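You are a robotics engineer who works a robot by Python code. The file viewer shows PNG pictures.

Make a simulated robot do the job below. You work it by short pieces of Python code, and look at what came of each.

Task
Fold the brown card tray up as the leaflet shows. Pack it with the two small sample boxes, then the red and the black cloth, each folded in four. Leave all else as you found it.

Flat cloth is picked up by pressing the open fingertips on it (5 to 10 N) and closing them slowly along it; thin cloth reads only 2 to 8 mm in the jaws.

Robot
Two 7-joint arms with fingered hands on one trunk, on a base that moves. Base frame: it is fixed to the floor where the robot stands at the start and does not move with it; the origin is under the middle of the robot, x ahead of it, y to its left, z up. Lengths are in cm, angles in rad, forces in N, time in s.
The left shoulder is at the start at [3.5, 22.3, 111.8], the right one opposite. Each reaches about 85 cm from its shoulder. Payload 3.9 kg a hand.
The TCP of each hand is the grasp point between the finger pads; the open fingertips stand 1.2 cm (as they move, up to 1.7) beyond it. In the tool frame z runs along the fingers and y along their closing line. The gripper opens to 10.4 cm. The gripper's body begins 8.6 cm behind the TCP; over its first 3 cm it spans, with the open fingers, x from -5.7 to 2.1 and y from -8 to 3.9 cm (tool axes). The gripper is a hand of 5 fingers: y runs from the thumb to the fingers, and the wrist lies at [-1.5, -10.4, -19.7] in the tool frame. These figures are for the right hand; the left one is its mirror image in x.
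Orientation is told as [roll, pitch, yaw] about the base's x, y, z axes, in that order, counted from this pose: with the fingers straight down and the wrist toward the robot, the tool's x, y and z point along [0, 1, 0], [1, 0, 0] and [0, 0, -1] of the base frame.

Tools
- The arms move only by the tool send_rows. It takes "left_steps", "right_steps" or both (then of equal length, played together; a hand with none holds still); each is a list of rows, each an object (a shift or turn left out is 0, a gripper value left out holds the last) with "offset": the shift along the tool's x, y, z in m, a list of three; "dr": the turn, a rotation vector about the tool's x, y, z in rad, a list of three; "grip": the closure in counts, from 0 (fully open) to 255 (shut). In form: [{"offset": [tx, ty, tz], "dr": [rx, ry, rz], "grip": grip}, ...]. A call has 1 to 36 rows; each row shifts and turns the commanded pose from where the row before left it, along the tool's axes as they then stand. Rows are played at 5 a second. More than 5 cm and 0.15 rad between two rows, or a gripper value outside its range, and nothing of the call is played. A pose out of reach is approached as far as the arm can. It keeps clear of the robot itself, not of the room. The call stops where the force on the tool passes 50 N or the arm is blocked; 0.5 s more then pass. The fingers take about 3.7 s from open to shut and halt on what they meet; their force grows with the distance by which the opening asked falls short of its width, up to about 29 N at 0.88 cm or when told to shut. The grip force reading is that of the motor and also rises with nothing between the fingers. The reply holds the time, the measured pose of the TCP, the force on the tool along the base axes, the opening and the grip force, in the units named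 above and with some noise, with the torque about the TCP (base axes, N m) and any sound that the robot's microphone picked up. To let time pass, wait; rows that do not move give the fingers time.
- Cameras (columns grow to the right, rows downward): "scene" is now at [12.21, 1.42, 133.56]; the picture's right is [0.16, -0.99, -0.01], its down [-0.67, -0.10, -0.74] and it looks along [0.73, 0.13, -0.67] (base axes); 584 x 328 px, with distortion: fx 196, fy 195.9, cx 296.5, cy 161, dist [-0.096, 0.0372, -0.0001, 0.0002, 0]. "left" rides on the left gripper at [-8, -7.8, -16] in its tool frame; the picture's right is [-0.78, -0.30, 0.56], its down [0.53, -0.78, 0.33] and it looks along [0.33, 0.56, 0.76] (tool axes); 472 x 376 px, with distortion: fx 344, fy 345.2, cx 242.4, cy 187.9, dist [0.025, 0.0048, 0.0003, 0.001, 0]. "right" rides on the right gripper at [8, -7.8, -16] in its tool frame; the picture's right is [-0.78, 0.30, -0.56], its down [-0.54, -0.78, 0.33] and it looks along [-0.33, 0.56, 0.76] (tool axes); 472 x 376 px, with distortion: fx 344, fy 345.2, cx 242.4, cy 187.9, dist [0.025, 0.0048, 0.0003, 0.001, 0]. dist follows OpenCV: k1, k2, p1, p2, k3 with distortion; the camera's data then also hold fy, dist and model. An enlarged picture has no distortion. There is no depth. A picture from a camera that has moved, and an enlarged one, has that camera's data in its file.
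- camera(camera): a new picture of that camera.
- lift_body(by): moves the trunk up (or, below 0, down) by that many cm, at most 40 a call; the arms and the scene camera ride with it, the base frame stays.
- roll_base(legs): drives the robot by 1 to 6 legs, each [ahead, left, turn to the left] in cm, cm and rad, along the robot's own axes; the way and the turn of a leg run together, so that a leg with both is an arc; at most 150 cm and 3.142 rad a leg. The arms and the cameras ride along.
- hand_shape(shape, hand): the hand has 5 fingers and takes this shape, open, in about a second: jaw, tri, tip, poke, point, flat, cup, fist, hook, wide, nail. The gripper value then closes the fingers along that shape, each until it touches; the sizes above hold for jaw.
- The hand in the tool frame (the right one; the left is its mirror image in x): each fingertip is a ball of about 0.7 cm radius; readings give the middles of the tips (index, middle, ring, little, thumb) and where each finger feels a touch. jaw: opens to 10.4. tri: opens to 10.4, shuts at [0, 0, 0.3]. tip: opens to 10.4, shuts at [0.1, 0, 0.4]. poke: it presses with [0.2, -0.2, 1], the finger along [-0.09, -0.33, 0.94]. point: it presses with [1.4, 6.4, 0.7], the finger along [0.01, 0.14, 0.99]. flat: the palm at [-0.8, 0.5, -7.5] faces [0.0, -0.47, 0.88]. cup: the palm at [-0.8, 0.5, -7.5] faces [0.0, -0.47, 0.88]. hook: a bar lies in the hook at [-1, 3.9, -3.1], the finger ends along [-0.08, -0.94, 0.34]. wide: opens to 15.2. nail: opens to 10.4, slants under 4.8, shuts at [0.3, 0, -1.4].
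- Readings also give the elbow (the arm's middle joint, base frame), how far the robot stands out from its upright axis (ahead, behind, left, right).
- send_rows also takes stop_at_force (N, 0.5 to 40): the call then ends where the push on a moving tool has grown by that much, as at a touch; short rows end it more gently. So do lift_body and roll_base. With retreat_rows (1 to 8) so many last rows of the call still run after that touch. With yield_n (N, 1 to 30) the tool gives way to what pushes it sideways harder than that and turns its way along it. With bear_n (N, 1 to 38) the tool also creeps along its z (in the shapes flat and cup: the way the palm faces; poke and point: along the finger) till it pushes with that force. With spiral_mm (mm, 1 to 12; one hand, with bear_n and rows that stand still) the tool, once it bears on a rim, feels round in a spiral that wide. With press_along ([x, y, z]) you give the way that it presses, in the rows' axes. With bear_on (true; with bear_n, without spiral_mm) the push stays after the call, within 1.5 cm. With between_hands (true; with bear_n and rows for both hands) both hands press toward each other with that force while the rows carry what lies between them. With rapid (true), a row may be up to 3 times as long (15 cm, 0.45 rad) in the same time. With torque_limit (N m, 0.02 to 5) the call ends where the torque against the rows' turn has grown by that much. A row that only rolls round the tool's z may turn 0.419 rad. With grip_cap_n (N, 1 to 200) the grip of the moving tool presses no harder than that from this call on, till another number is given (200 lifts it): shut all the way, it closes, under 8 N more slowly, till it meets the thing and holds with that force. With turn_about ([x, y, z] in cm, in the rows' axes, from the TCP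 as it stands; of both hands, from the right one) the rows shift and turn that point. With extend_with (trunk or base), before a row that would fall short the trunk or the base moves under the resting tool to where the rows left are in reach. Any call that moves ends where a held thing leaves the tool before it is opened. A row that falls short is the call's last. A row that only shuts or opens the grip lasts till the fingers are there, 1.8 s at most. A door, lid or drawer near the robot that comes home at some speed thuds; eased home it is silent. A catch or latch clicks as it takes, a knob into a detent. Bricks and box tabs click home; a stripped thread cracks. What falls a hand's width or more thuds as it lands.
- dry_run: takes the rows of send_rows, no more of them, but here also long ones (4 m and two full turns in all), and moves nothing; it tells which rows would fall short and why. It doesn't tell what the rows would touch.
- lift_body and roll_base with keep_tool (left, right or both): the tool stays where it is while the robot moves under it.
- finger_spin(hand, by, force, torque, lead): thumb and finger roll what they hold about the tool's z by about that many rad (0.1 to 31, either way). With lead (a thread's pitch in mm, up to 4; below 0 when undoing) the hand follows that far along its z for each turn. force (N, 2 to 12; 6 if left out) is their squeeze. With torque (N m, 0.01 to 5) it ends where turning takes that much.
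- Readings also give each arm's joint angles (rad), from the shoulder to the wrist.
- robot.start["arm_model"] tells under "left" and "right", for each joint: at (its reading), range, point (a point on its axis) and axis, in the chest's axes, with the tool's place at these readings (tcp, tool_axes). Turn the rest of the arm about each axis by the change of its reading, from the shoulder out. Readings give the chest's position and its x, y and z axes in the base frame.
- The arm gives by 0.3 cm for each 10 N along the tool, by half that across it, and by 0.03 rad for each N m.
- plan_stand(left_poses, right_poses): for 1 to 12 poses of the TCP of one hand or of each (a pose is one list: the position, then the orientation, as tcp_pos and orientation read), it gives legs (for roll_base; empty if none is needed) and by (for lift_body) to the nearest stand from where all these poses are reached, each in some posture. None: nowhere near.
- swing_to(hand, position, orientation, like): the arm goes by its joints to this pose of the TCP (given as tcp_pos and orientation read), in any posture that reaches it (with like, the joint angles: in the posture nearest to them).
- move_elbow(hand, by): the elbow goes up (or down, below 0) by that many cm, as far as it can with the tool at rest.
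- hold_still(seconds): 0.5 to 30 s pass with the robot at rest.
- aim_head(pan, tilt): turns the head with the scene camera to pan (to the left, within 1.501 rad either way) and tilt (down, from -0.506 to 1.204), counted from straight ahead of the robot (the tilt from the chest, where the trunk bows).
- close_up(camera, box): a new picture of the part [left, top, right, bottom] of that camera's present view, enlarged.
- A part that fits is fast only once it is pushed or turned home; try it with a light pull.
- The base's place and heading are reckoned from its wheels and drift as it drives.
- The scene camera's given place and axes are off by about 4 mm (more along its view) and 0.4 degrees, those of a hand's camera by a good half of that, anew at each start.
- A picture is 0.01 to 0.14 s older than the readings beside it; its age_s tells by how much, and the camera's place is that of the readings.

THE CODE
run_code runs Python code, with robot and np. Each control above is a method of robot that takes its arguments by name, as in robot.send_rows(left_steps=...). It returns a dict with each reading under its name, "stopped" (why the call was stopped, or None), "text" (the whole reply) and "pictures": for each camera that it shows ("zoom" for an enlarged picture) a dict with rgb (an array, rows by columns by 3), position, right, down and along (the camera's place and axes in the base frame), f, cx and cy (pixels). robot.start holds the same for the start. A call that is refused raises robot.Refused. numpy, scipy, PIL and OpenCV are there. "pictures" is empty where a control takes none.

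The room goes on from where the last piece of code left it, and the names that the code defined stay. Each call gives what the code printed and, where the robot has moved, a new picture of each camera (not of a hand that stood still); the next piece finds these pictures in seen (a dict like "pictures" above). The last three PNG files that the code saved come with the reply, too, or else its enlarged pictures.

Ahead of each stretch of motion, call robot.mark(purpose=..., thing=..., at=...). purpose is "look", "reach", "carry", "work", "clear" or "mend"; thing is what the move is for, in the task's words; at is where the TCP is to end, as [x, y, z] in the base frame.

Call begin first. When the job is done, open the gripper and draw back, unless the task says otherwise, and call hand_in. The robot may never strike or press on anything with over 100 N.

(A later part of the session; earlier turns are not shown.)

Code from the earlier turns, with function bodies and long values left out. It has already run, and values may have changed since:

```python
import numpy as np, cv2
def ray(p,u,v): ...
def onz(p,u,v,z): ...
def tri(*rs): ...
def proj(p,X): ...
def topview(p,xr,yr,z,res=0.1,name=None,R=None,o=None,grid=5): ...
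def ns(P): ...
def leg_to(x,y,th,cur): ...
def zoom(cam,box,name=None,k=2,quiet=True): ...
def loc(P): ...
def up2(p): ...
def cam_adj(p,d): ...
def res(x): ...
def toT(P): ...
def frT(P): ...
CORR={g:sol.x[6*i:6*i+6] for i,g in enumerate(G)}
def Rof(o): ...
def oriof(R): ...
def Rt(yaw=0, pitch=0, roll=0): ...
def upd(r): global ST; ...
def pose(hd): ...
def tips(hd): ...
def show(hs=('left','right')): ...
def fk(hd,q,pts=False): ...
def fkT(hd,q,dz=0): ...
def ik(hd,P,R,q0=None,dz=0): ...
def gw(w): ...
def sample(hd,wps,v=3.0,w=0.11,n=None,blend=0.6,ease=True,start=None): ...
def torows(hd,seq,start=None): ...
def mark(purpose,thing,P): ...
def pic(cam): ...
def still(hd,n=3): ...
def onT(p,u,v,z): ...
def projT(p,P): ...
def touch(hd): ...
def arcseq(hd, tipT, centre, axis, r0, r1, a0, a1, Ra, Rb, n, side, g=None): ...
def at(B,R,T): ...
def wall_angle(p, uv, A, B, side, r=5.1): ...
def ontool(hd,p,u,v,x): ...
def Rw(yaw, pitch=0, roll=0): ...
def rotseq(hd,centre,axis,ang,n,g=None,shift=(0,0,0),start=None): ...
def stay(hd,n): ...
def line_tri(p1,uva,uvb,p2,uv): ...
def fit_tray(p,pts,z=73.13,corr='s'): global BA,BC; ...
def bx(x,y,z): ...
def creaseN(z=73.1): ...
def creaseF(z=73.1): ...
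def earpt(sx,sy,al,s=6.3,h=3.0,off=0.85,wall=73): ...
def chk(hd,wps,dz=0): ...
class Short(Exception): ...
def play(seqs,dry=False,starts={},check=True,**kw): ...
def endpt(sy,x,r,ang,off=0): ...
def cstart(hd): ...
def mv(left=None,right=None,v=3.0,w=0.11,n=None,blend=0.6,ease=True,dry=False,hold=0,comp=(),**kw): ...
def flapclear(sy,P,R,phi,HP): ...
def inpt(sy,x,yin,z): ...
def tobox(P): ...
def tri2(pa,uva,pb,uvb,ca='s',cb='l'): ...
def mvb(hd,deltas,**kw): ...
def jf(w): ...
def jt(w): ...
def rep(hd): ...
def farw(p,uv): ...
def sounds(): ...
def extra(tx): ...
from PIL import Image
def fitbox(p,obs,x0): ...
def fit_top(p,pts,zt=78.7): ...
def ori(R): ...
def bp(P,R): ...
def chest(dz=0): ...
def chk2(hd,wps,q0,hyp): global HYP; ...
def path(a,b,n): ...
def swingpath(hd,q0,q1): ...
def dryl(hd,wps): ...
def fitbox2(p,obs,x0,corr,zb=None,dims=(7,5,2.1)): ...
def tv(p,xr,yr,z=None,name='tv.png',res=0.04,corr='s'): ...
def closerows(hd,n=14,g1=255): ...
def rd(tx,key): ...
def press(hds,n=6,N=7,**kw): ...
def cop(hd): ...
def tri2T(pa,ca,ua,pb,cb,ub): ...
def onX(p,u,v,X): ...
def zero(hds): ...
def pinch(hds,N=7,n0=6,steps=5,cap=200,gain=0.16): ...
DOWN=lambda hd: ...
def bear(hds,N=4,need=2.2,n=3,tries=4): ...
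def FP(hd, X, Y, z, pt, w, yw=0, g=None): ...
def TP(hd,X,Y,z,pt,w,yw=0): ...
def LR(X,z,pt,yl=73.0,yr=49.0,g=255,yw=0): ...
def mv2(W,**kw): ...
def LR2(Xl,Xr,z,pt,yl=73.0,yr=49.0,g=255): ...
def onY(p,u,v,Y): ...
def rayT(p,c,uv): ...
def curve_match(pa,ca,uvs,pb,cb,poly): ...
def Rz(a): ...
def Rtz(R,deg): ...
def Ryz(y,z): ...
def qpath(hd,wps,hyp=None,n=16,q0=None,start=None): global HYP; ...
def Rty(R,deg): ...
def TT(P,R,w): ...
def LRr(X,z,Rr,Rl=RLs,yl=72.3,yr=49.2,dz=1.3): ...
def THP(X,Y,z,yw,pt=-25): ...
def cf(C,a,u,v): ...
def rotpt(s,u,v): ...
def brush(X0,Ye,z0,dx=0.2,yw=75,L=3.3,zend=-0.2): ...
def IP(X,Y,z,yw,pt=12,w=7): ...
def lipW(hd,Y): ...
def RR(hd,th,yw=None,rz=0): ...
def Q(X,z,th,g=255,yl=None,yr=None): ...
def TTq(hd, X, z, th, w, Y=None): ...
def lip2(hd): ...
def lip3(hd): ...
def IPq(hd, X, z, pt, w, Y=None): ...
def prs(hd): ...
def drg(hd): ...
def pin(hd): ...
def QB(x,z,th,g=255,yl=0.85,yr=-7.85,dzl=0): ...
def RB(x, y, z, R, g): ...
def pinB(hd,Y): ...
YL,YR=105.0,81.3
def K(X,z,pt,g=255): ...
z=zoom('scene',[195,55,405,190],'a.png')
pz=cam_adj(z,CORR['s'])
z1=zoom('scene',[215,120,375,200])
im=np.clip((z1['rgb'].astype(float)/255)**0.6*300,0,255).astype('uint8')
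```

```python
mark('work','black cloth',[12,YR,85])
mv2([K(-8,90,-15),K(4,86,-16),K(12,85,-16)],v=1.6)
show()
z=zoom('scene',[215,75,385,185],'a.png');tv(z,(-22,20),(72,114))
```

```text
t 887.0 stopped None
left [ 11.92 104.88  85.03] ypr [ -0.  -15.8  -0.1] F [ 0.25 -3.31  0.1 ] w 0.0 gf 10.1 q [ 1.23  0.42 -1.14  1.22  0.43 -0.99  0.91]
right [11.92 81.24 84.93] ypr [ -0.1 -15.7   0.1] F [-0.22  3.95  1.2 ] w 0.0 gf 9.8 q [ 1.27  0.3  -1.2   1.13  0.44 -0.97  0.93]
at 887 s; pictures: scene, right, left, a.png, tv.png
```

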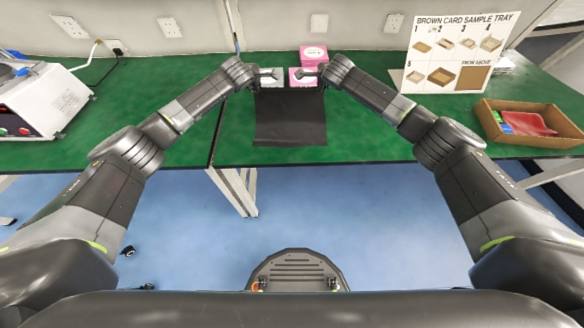

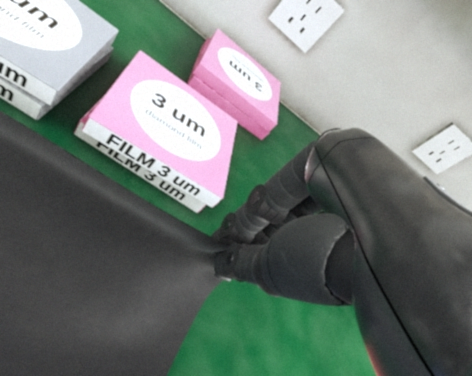

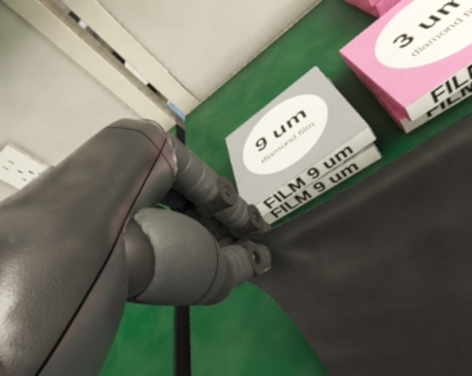

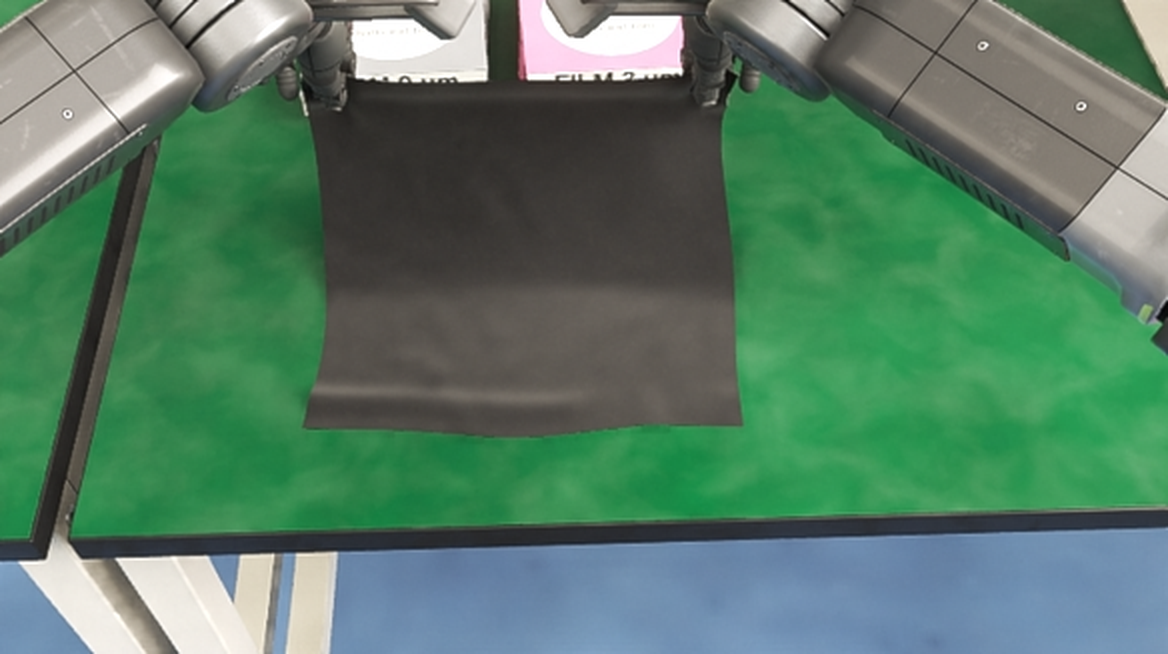

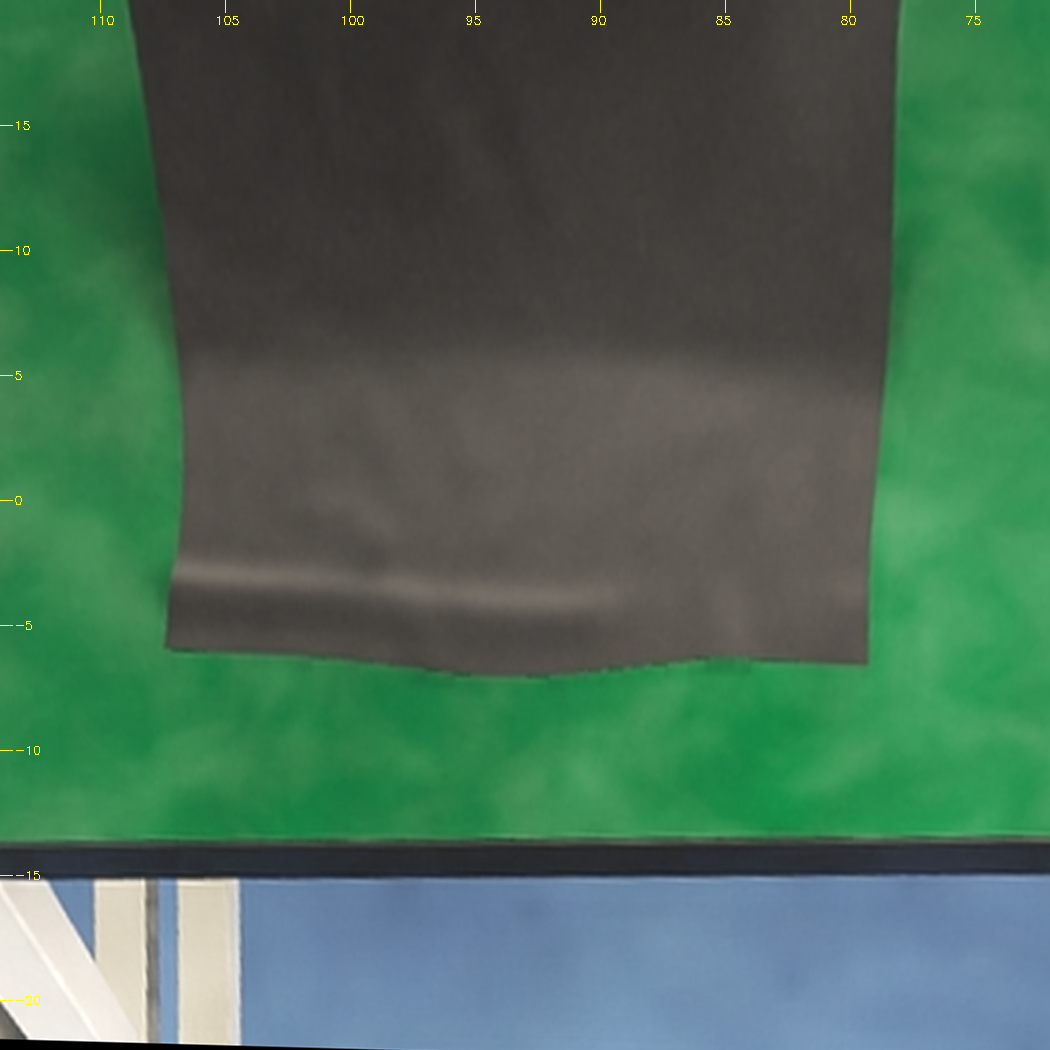

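```python
YL,YR=105.0,81.45
mark('work','black cloth',[-5,YR,75.5])
mv2([K(8.3,84.3,-17),K(3.4,82.6,-24),K(-1.3,78.9,-31)],v=1.2)
show()
z=zoom('scene',[225,90,375,175],'a.png');tv(z,(-18,18),(72,114))
```

```text
t 890.5 stopped None
left [ -1.2  105.03  78.85] ypr [  0.  -31.1  -0.2] F [ 0.69 -3.57  0.  ] w 0.0 gf 9.9 q [ 0.81  0.64 -1.17  1.8  -0.24 -1.08  1.38]
right [-1.21 81.37 78.86] ypr [ -0.  -31.   -0.1] F [-0.01  4.04  1.1 ] w 0.0 gf 9.5 q [ 0.91  0.54 -1.28  1.74 -0.23 -1.11  1.4 ]
at 891 s; pictures: scene, right, left, a.png, tv.png
```

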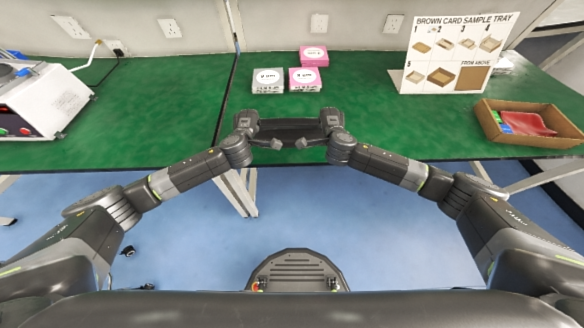

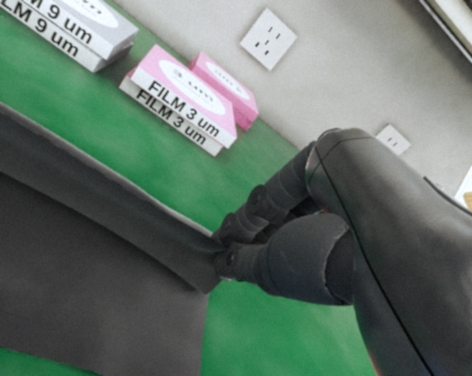

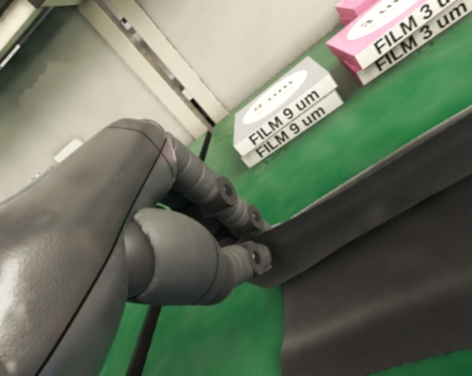

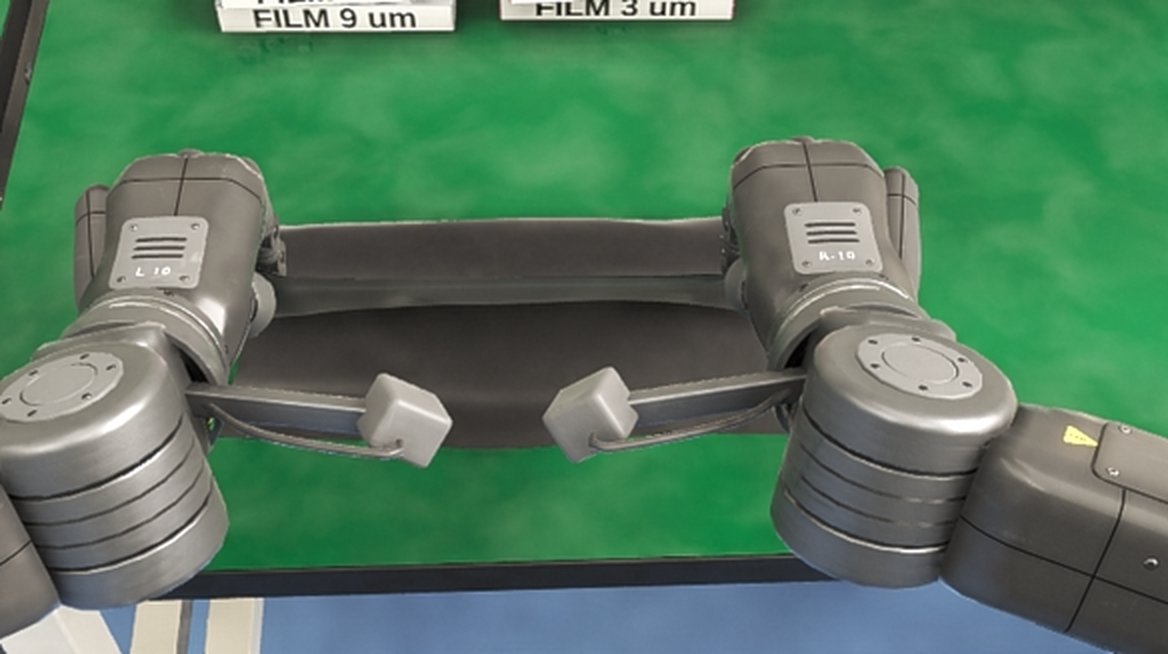

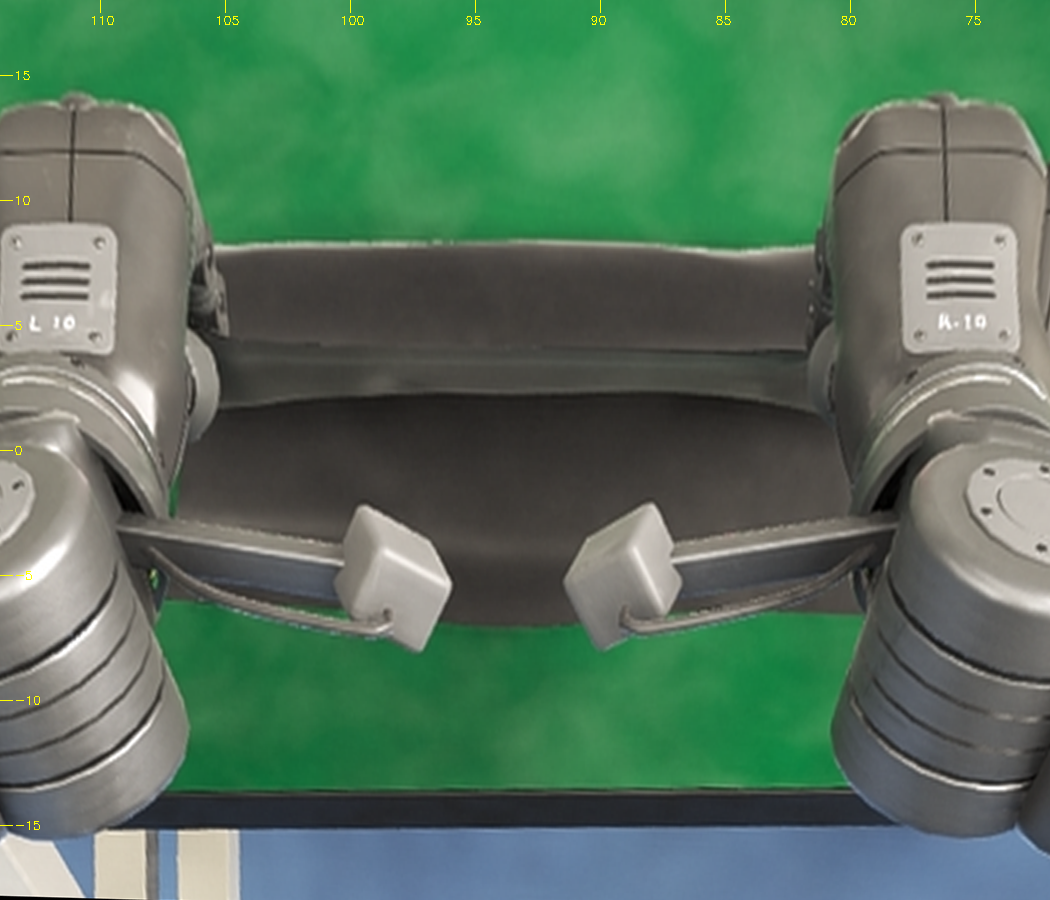

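```python
YL,YR=104.95,81.6
def K2(dx,z,pt,g=255): return LR2(-4.85+dx,-5.05+dx,z,pt,YL,YR,g)
mark('work','black cloth',[-5.05,YR,75.5])
mv2([K2(0,75.5,-36)],v=0.9)
mark('clear','black cloth',[-7.9,YR,76.6])
mv2([K2(0.1,75.9,-36,gw(1.9))],n=4,ease=False,hold=1)
mv2([K2(-1.4,75.9,-36,gw(2.1)),K2(-2.9,76.4,-36,gw(2.4))],v=0.8)
show()
z=zoom('scene',[225,90,375,175],'a.png');tv(z,(-18,18),(72,114))
```

```text
t 896.1 stopped None
left [ -7.73 104.9   76.34] ypr [ -0.2 -36.4  -0.1] F [ 0.92 -0.02  0.2 ] w 2.29 gf 0.0 q [ 0.64  0.7  -1.23  1.94 -0.54 -1.15  1.53]
right [-8.07 81.59 76.38] ypr [ -0.2 -35.9  -0.3] F [-0.13 -0.29  1.4 ] w 2.31 gf 0.1 q [ 0.75  0.59 -1.35  1.89 -0.51 -1.22  1.53]
at 896 s; pictures: scene, right, left, a.png, tv.png
```

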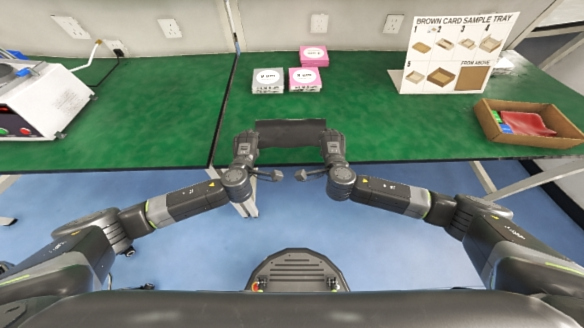

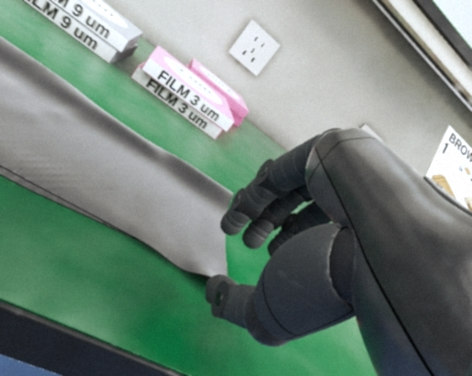

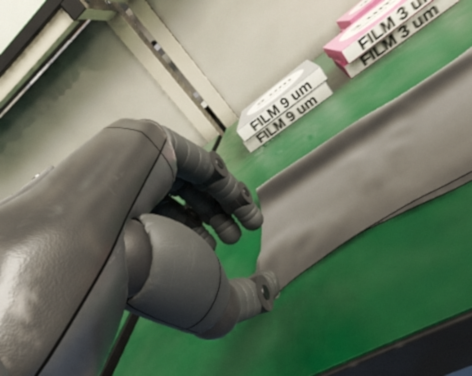

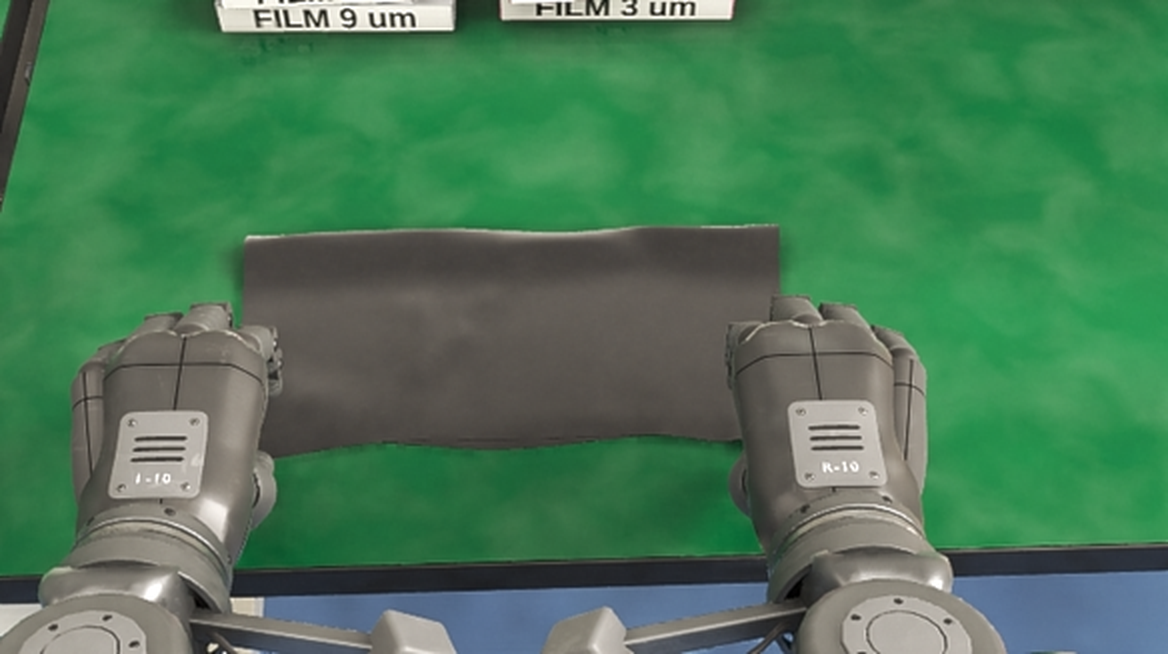

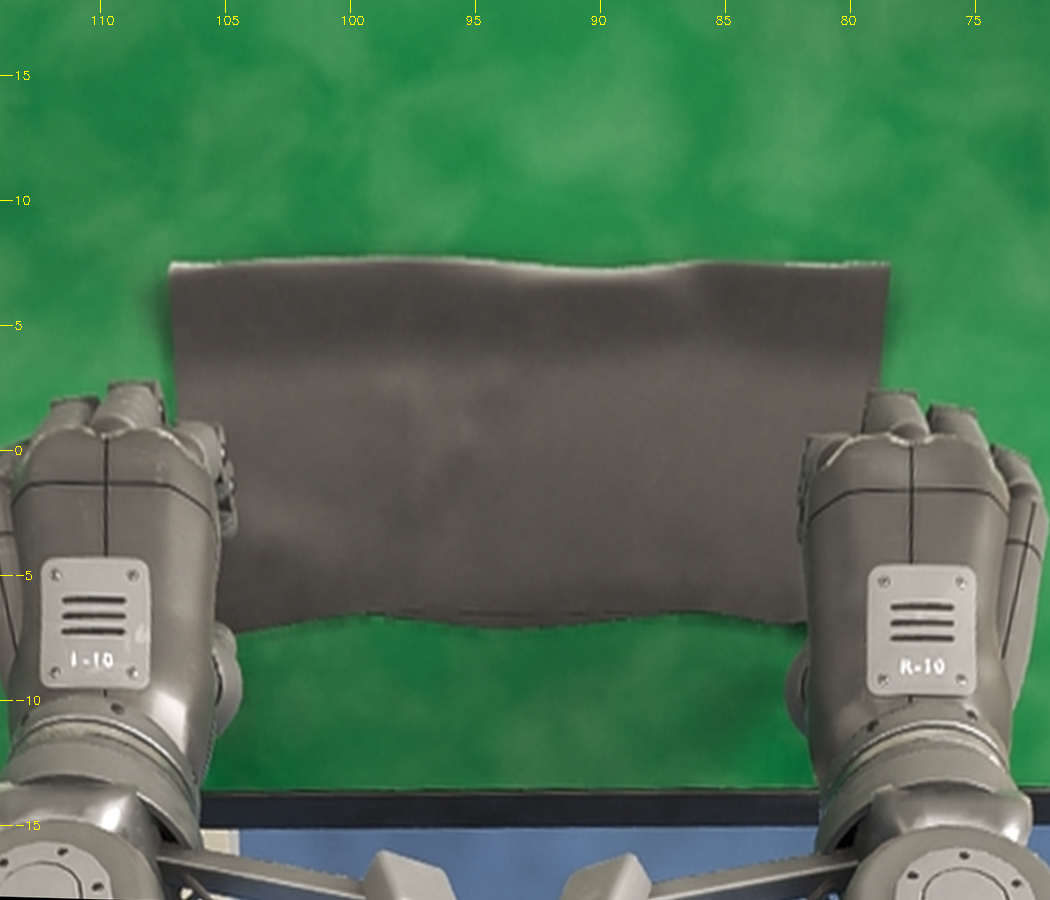

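```python
CX,CY=0.0,93.1
WL=[([-8.3,104.5,79],Rt(-5,-32),gw(3.5)),([-3.5,98,81],Rt(-50,-14),gw(7.5)),([CX,CY,78],Rt(-84,-1),0),([CX,CY,74.5],Rt(-84,-1),0)]
WR=[([-9,80.5,79.5],Rt(0,-36),gw(3)),([-12,76,82],Rt(8,-40),gw(4.5))]
mv(left=WL,right=WR,v=2.2,w=0.1,dry=True)
q=qpath('left',WL,n=20)
q=qpath('left',[([CX,CY,74.2],Rt(-40,-1),0),([CX,CY,74.2],Rt(8.5,-1),0),([CX-3.5,CY,74.2],Rt(8.5,-1),0)],q0=q,start=(np.array(WL[-1][0],float),WL[-1][1]),n=12)
```

```text
every row is in reach
left fingertips at the last pose, as now bent (base frame): [[61.4, -8.7, 74.1], [62.6, -7.4, 74.1], [63.6, -6.2, 74.5], [64.8, -5.2, 75.7], [58.9, -5.6, 74.1]]
right fingertips at the last pose, as now bent (base frame): [[63.6, -26.1, 83.0], [64.9, -27.2, 83.0], [66.0, -28.5, 83.2], [66.8, -29.9, 84.3], [62.1, -28.8, 80.5]]
l [ -8.  104.6  77.9] [ 0.69  0.74 -1.23  2.   -0.41 -1.13  1.46] 0.0 elb [-40. 134.  91.]
l [ -7.7 103.6  79.2] [ 0.79  0.78 -1.24  2.02 -0.21 -1.02  1.34] 0.0 elb [-39. 136.  94.]
l [ -6.6 102.1  79.7] [ 0.92  0.81 -1.3   1.96  0.03 -0.84  1.17] 0.0 elb [-37. 136.  96.]
l [ -5.4 100.6  80.2] [ 1.1   0.8  -1.41  1.86  0.33 -0.67  0.96] 0.0 elb [-35. 136.  99.]
l [-4.3 99.1 80.7] [ 1.32  0.76 -1.61  1.73  0.74 -0.49  0.65] 0.0 elb [-32. 135. 104.]
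l [-3.2 97.6 80.7] [ 1.46  0.67 -1.73  1.57  1.34 -0.42  0.08] 0.0 elb [-29. 133. 106.]
l [-2.2 96.1 79.8] [ 1.4   0.57 -1.61  1.37  1.69 -0.59 -0.44] 0.0 elb [-28. 130. 105.]
l [-1.1 94.6 78.9] [ 1.37  0.43 -1.53  1.14  1.85 -0.79 -0.78] 0.0 elb [-26. 125. 103.]
l [-0.1 93.3 77.4] [ 1.36  0.25 -1.49  0.84  1.93 -0.99 -1.07] 0.0 elb [-25. 120. 103.]
l [ 0.  93.1 74.5] [ 1.32  0.21 -1.48  0.75  1.94 -0.98 -1.14] 0.0 elb [-25. 118. 101.]
l [ 0.  93.1 74.4] [ 1.33  0.27 -1.53  0.89  1.87 -0.84 -0.9 ] 0.0 elb [-26. 120. 102.]
l [ 0.  93.1 74.3] [ 1.36  0.33 -1.65  1.06  1.7  -0.66 -0.46] 0.0 elb [-26. 122. 103.]
l [ 0.  93.1 74.3] [ 1.41  0.36 -1.75  1.18  1.38 -0.58  0.09] 0.0 elb [-26. 123. 104.]
l [ 0.  93.1 74.2] [ 1.37  0.35 -1.7   1.29  0.91 -0.73  0.76] 0.0 elb [-26. 123. 103.]
l [-0.  93.1 74.2] [ 1.33  0.27 -1.65  1.3   0.64 -1.08  1.32] 0.0 elb [-26. 120. 101.]
l [-3.5 93.1 74.2] [ 1.3   0.26 -1.65  1.43  0.57 -1.29  1.56] 0.0 elb [-26. 120. 101.]
at 896 s; pictures: scene
```

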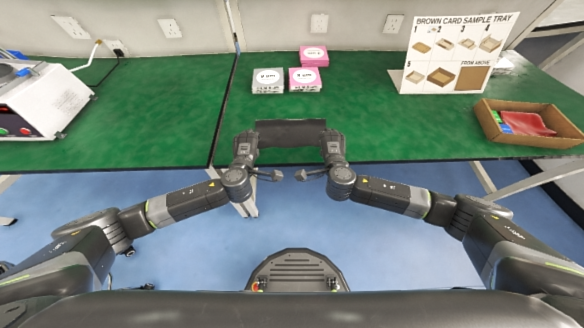

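```python
mark('reach','black cloth',[CX,CY,74.3])
mv(left=WL,right=WR,v=2.2,w=0.1,blend=0.4,hold=1)
show();print(tips('left').round(2))
zero(['left'])
r=press(['left'],n=5,N=7)
print(tips('left').round(2))
z=zoom('scene',[225,90,375,175],'a.png');tv(z,(-18,18),(72,114))
```

```text
t 901.5 stopped None
left [ 0.02 93.21 74.5 ] ypr [-83.8  -0.9  -0.2] F [0.11 0.57 0.1 ] w 9.66 gf 0.1 q [ 1.35  0.22 -1.57  0.77  2.02 -0.95 -1.14]
right [-11.97  76.03  82.06] ypr [  7.4 -40.1   0.6] F [-0.13 -0.15  1.1 ] w 4.18 gf 0.1 q [ 0.73  0.92 -1.32  2.18 -0.54 -1.05  1.58]
[[ 0.03 87.32 74.3 ]
 [ 1.75 87.5  74.21]
 [ 3.43 87.51 74.48]
 [ 4.93 88.34 76.18]
 [-0.72 99.17 74.35]]
left F [-0.   0.6  6.4] centre of push (tool x,y) [0.2 2.1]
[[ 0.16 87.2  73.93]
 [ 1.88 87.39 73.84]
 [ 3.55 87.39 74.11]
 [ 4.97 88.13 76.  ]
 [-0.49 99.16 73.9 ]]
at 903 s; pictures: scene, right, left, a.png, tv.png
```

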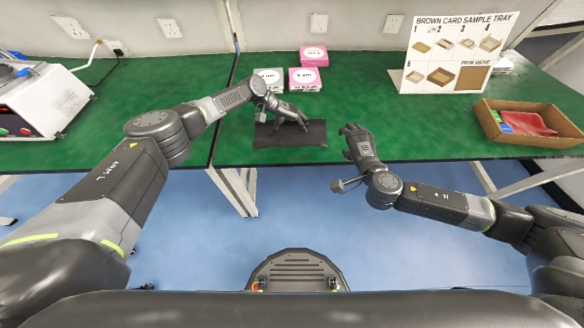

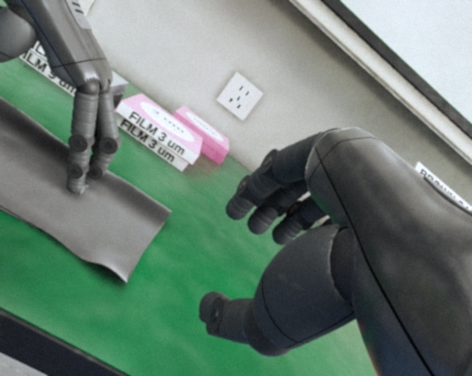

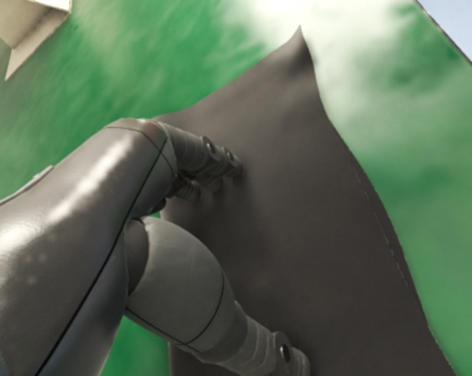

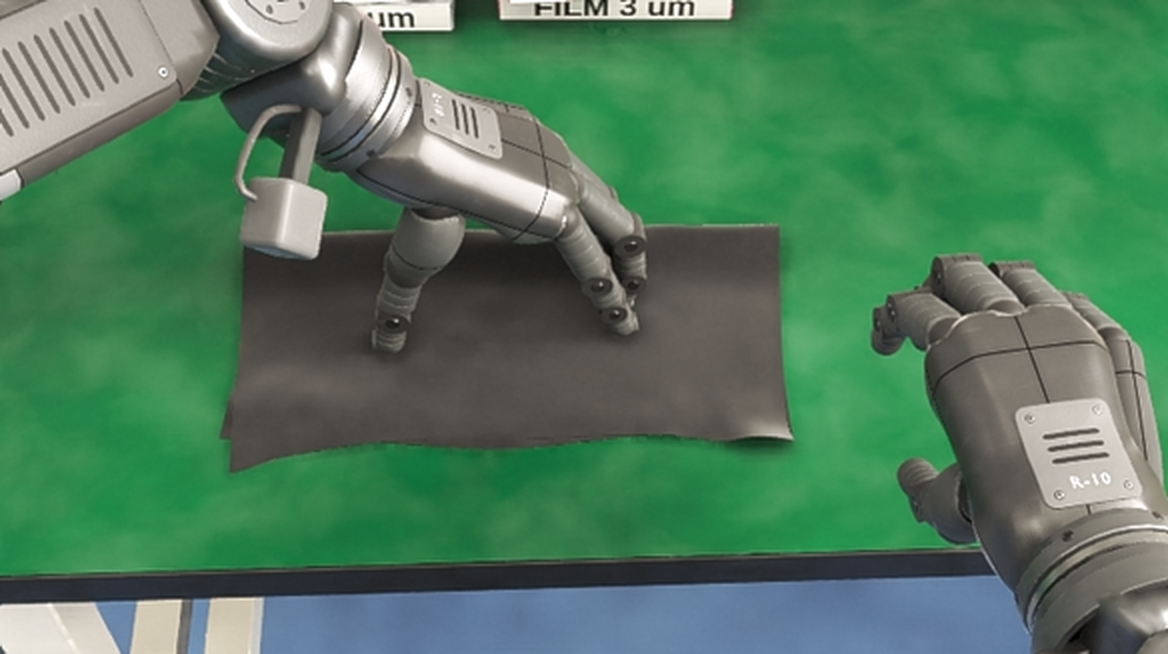

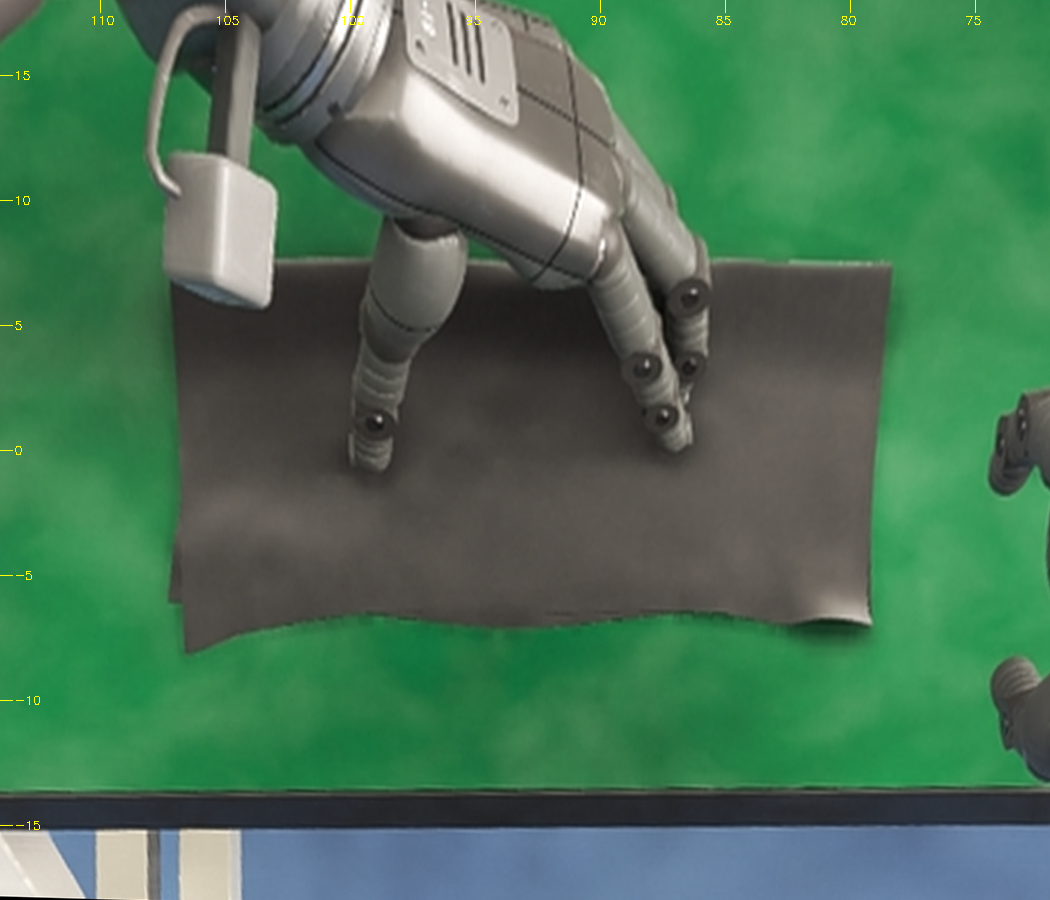

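```python
p,R=pose('left')
mark('work','black cloth',[0.2,p[1],p[2]])
mv(left=[([0.7,p[1],p[2]],Rt(-55,-1)),([0.2,p[1],p[2]],Rt(7.5,-1))],w=0.1,bear_n=7)
show(['left']);cop('left')
z=zoom('scene',[225,90,375,175],'a.png');tv(z,(-18,18),(72,114))
```

```text
t 907.2 stopped None
left [ 0.24 93.11 74.11] ypr [ 7.3 -1.4  0.4] F [0.44 0.95 6.7 ] w 9.24 gf 0.0 q [ 1.42  0.2  -1.81  1.27  0.71 -1.13  1.55]
left F [0.3 0.4 6.6] centre of push [-0.5 -0.1]
at 907 s; pictures: scene, left, a.png, tv.png
```

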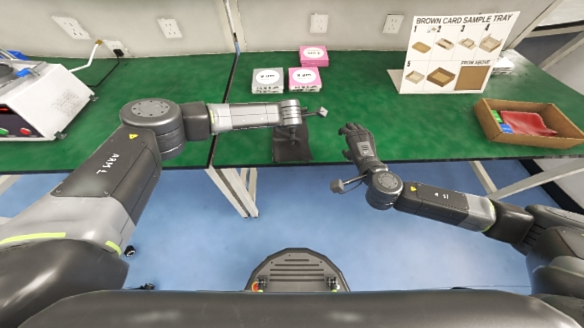

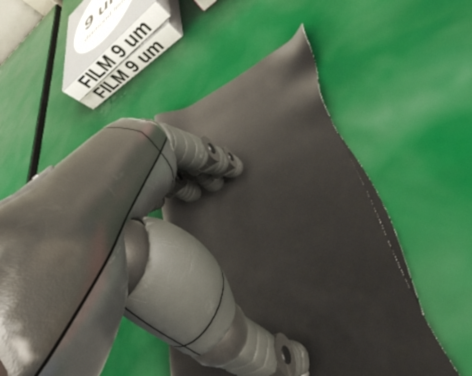

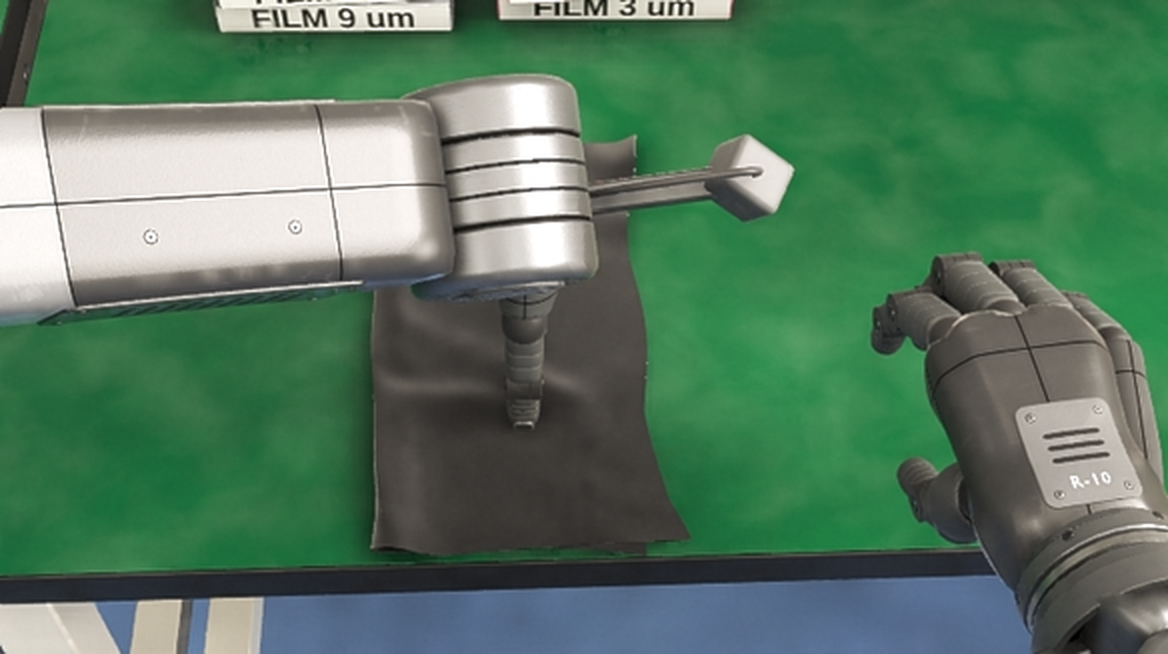

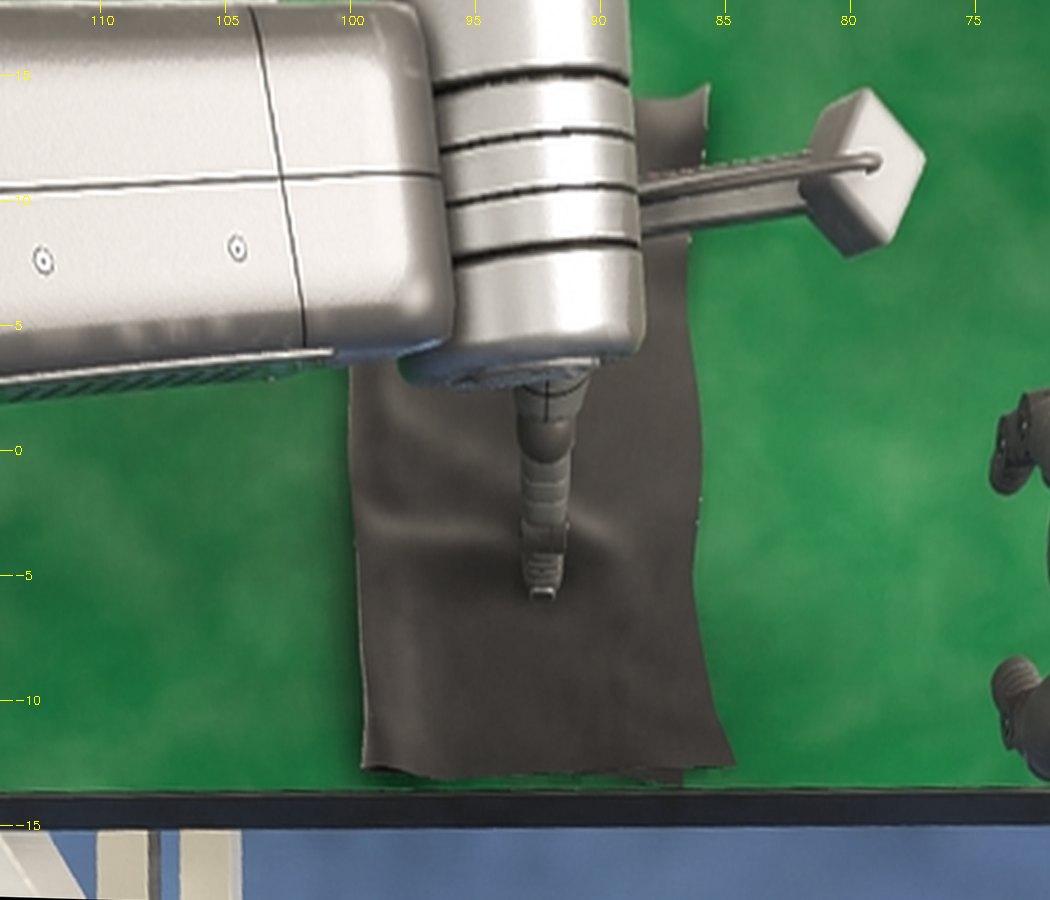

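```python
p,R=pose('left')
mark('work','black cloth',[p[0]-2.9,p[1],p[2]])
mv(left=[([p[0]-2.9,p[1],p[2]],R)],v=0.7,bear_n=7)
p,R=pose('left')
YL,YR=97.4,88.6
WL=[([p[0],p[1],77.2],Rt(6,-4),0),([-9.5,95.5,80.5],Rt(-12,-35),gw(7.5)),([-17,YL,79.5],RR('left',0),gw(5.5))]
pr,Rr=pose('right')
WR=[(pr+[-0.3,0.6,0],Rt(9,-42),gw(4.5)),([-14.5,81.5,81.3],Rt(18,-52),gw(5)),([-17,YR,79.5],RR('right',0),gw(5.5))]
mark('reach','black cloth',[-17,YL,79.5])
mv(left=WL,right=WR,n=18)
show()
zr=zoom('right',[0,190,236,376],'a.png');zl=zoom('left',[236,190,472,376],'b.png')
z=zoom('scene',[225,90,375,175]);tv(z,(-20,18),(72,114))
```

```text
t 914.4 stopped None
left [-17.2   97.4   79.04] ypr [-26.3 -61.8  -0.7] F [1.4  0.22 0.1 ] w 5.41 gf 0.1 q [ 1.09  0.69 -2.16  1.96 -1.22 -1.4   2.2 ]
right [-17.01  88.54  79.38] ypr [ 27.5 -61.9  -0.8] F [ 0.87 -0.38  1.1 ] w 5.39 gf 0.1 q [ 0.57  0.7  -1.46  1.93 -1.42 -0.91  2.02]
at 914 s; pictures: scene, right, left, a.png, b.png, tv.png
```

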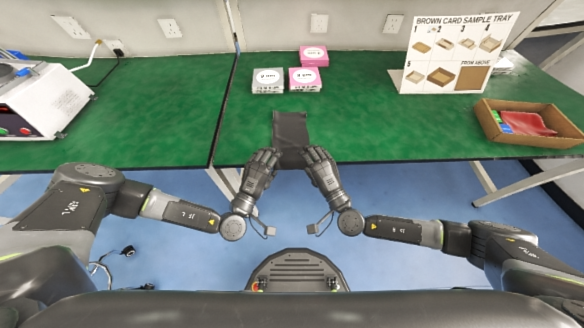

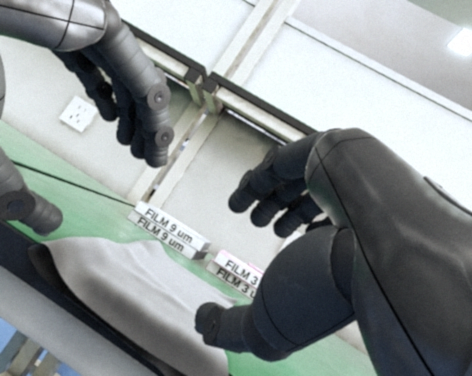

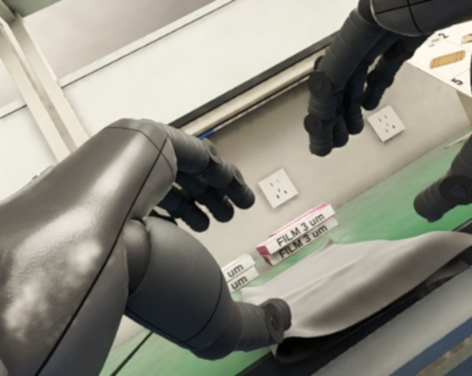

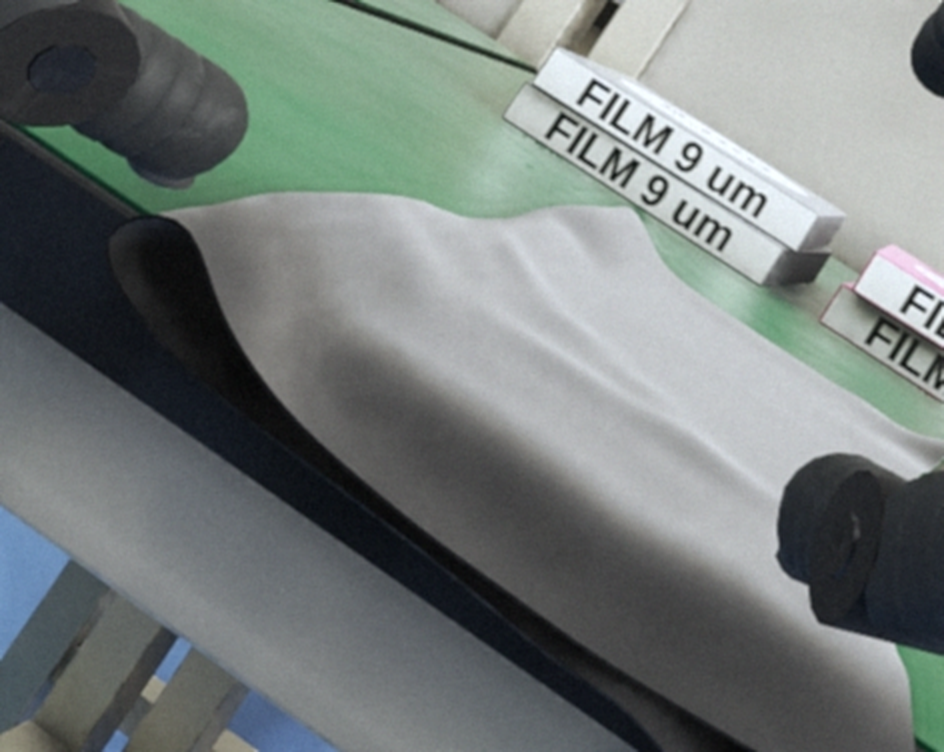

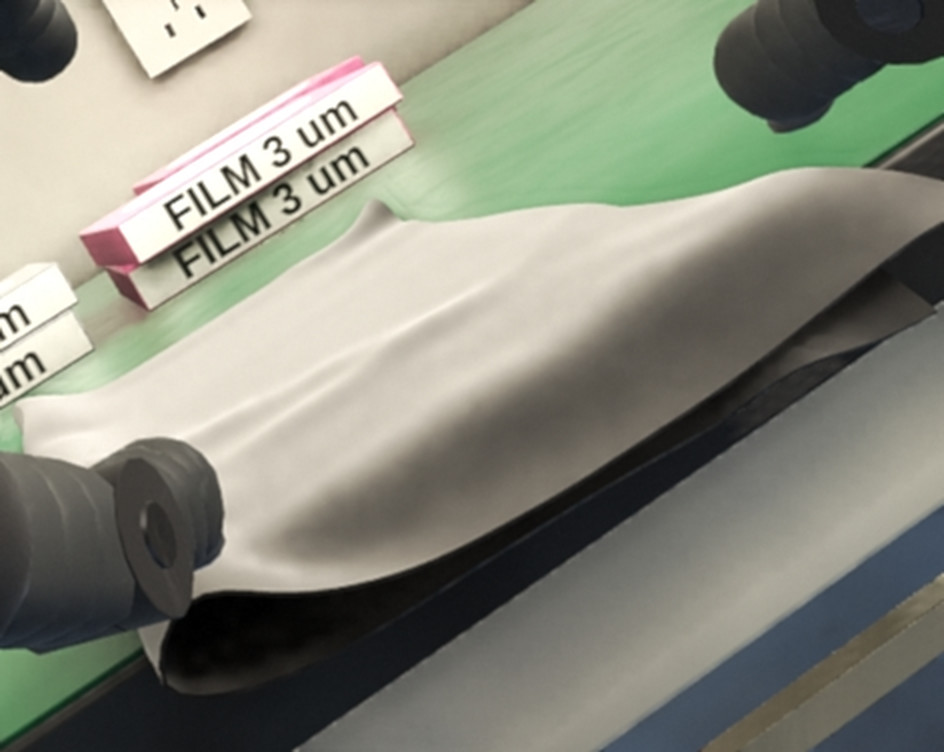

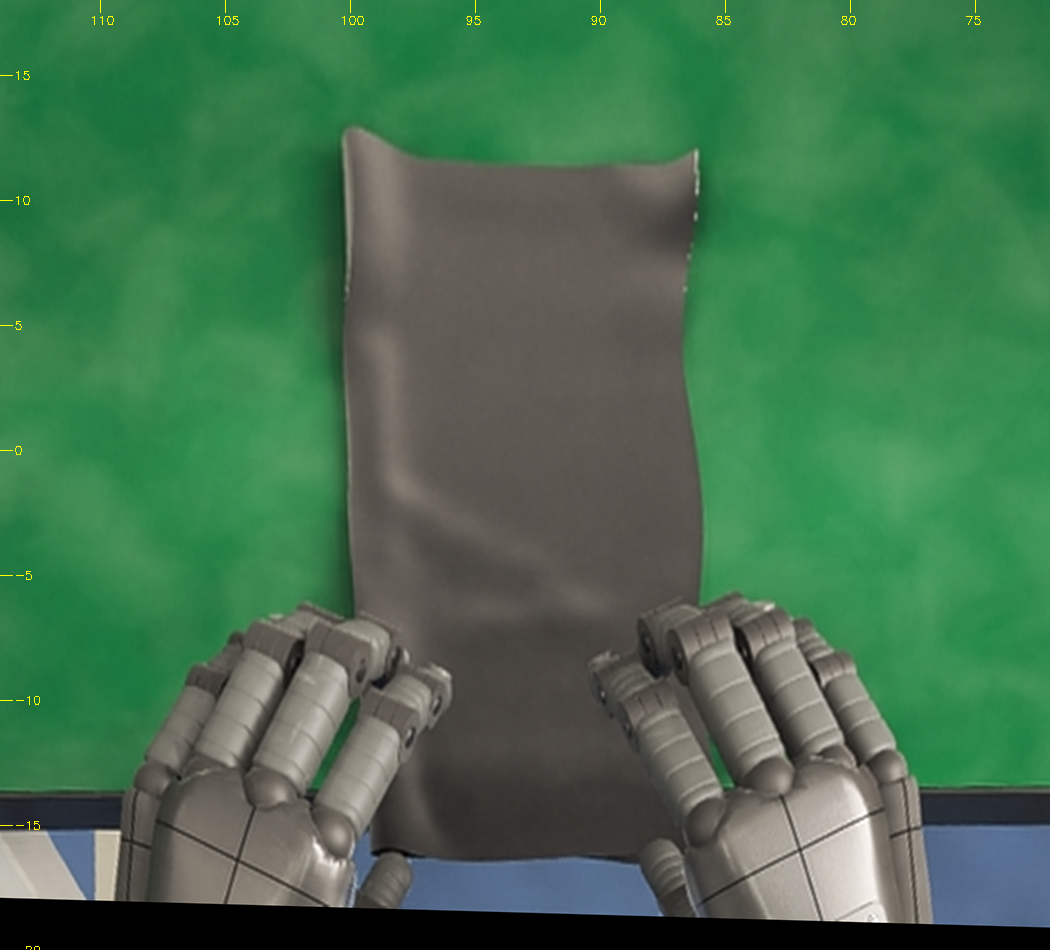

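```python
for uv,X in [((935,310),-15.6),((165,685),-15.8)]:
    o,d=rayT(zl,'l',uv);print((o+d*(X-o[0])/d[0]).round(2))
YL,YR=97.15,88.55
mark('reach','black cloth',lip3('right')[-1][0])
mv(left=lip2('left'),right=lip2('right'),v=1.6,blend=0.4)
show();print(tips('left').round(2),tips('right').round(2))
zr=zoom('right',[20,90,320,330],'a.png');zl=zoom('left',[152,90,452,330],'b.png')
```

```text
[-15.6   86.45  71.24]
[-15.8   99.26  73.03]
t 917.7 stopped None
left [-14.03  97.2   72.3 ] ypr [-30.7 -65.3   4.1] F [1.41 0.08 0.3 ] w 2.46 gf 0.1 q [ 0.98  0.55 -2.14  1.59 -1.32 -1.42  2.39]
right [-14.05  88.64  72.25] ypr [ 31.  -65.7  -4.1] F [ 0.86 -0.24  1.  ] w 2.62 gf 0.0 q [ 0.57  0.56 -1.51  1.54 -1.7  -0.98  2.36]
[[-13.22  96.07  73.92]
 [-12.57  97.61  74.02]
 [-12.07  99.23  74.33]
 [-12.31 100.97  74.94]
 [-14.55  97.52  70.25]] [[-13.26  89.74  73.88]
 [-12.57  88.24  73.97]
 [-12.07  86.72  74.24]
 [-12.25  84.83  74.97]
 [-14.51  88.36  70.27]]
at 918 s; pictures: scene, right, left, a.png, b.png
```

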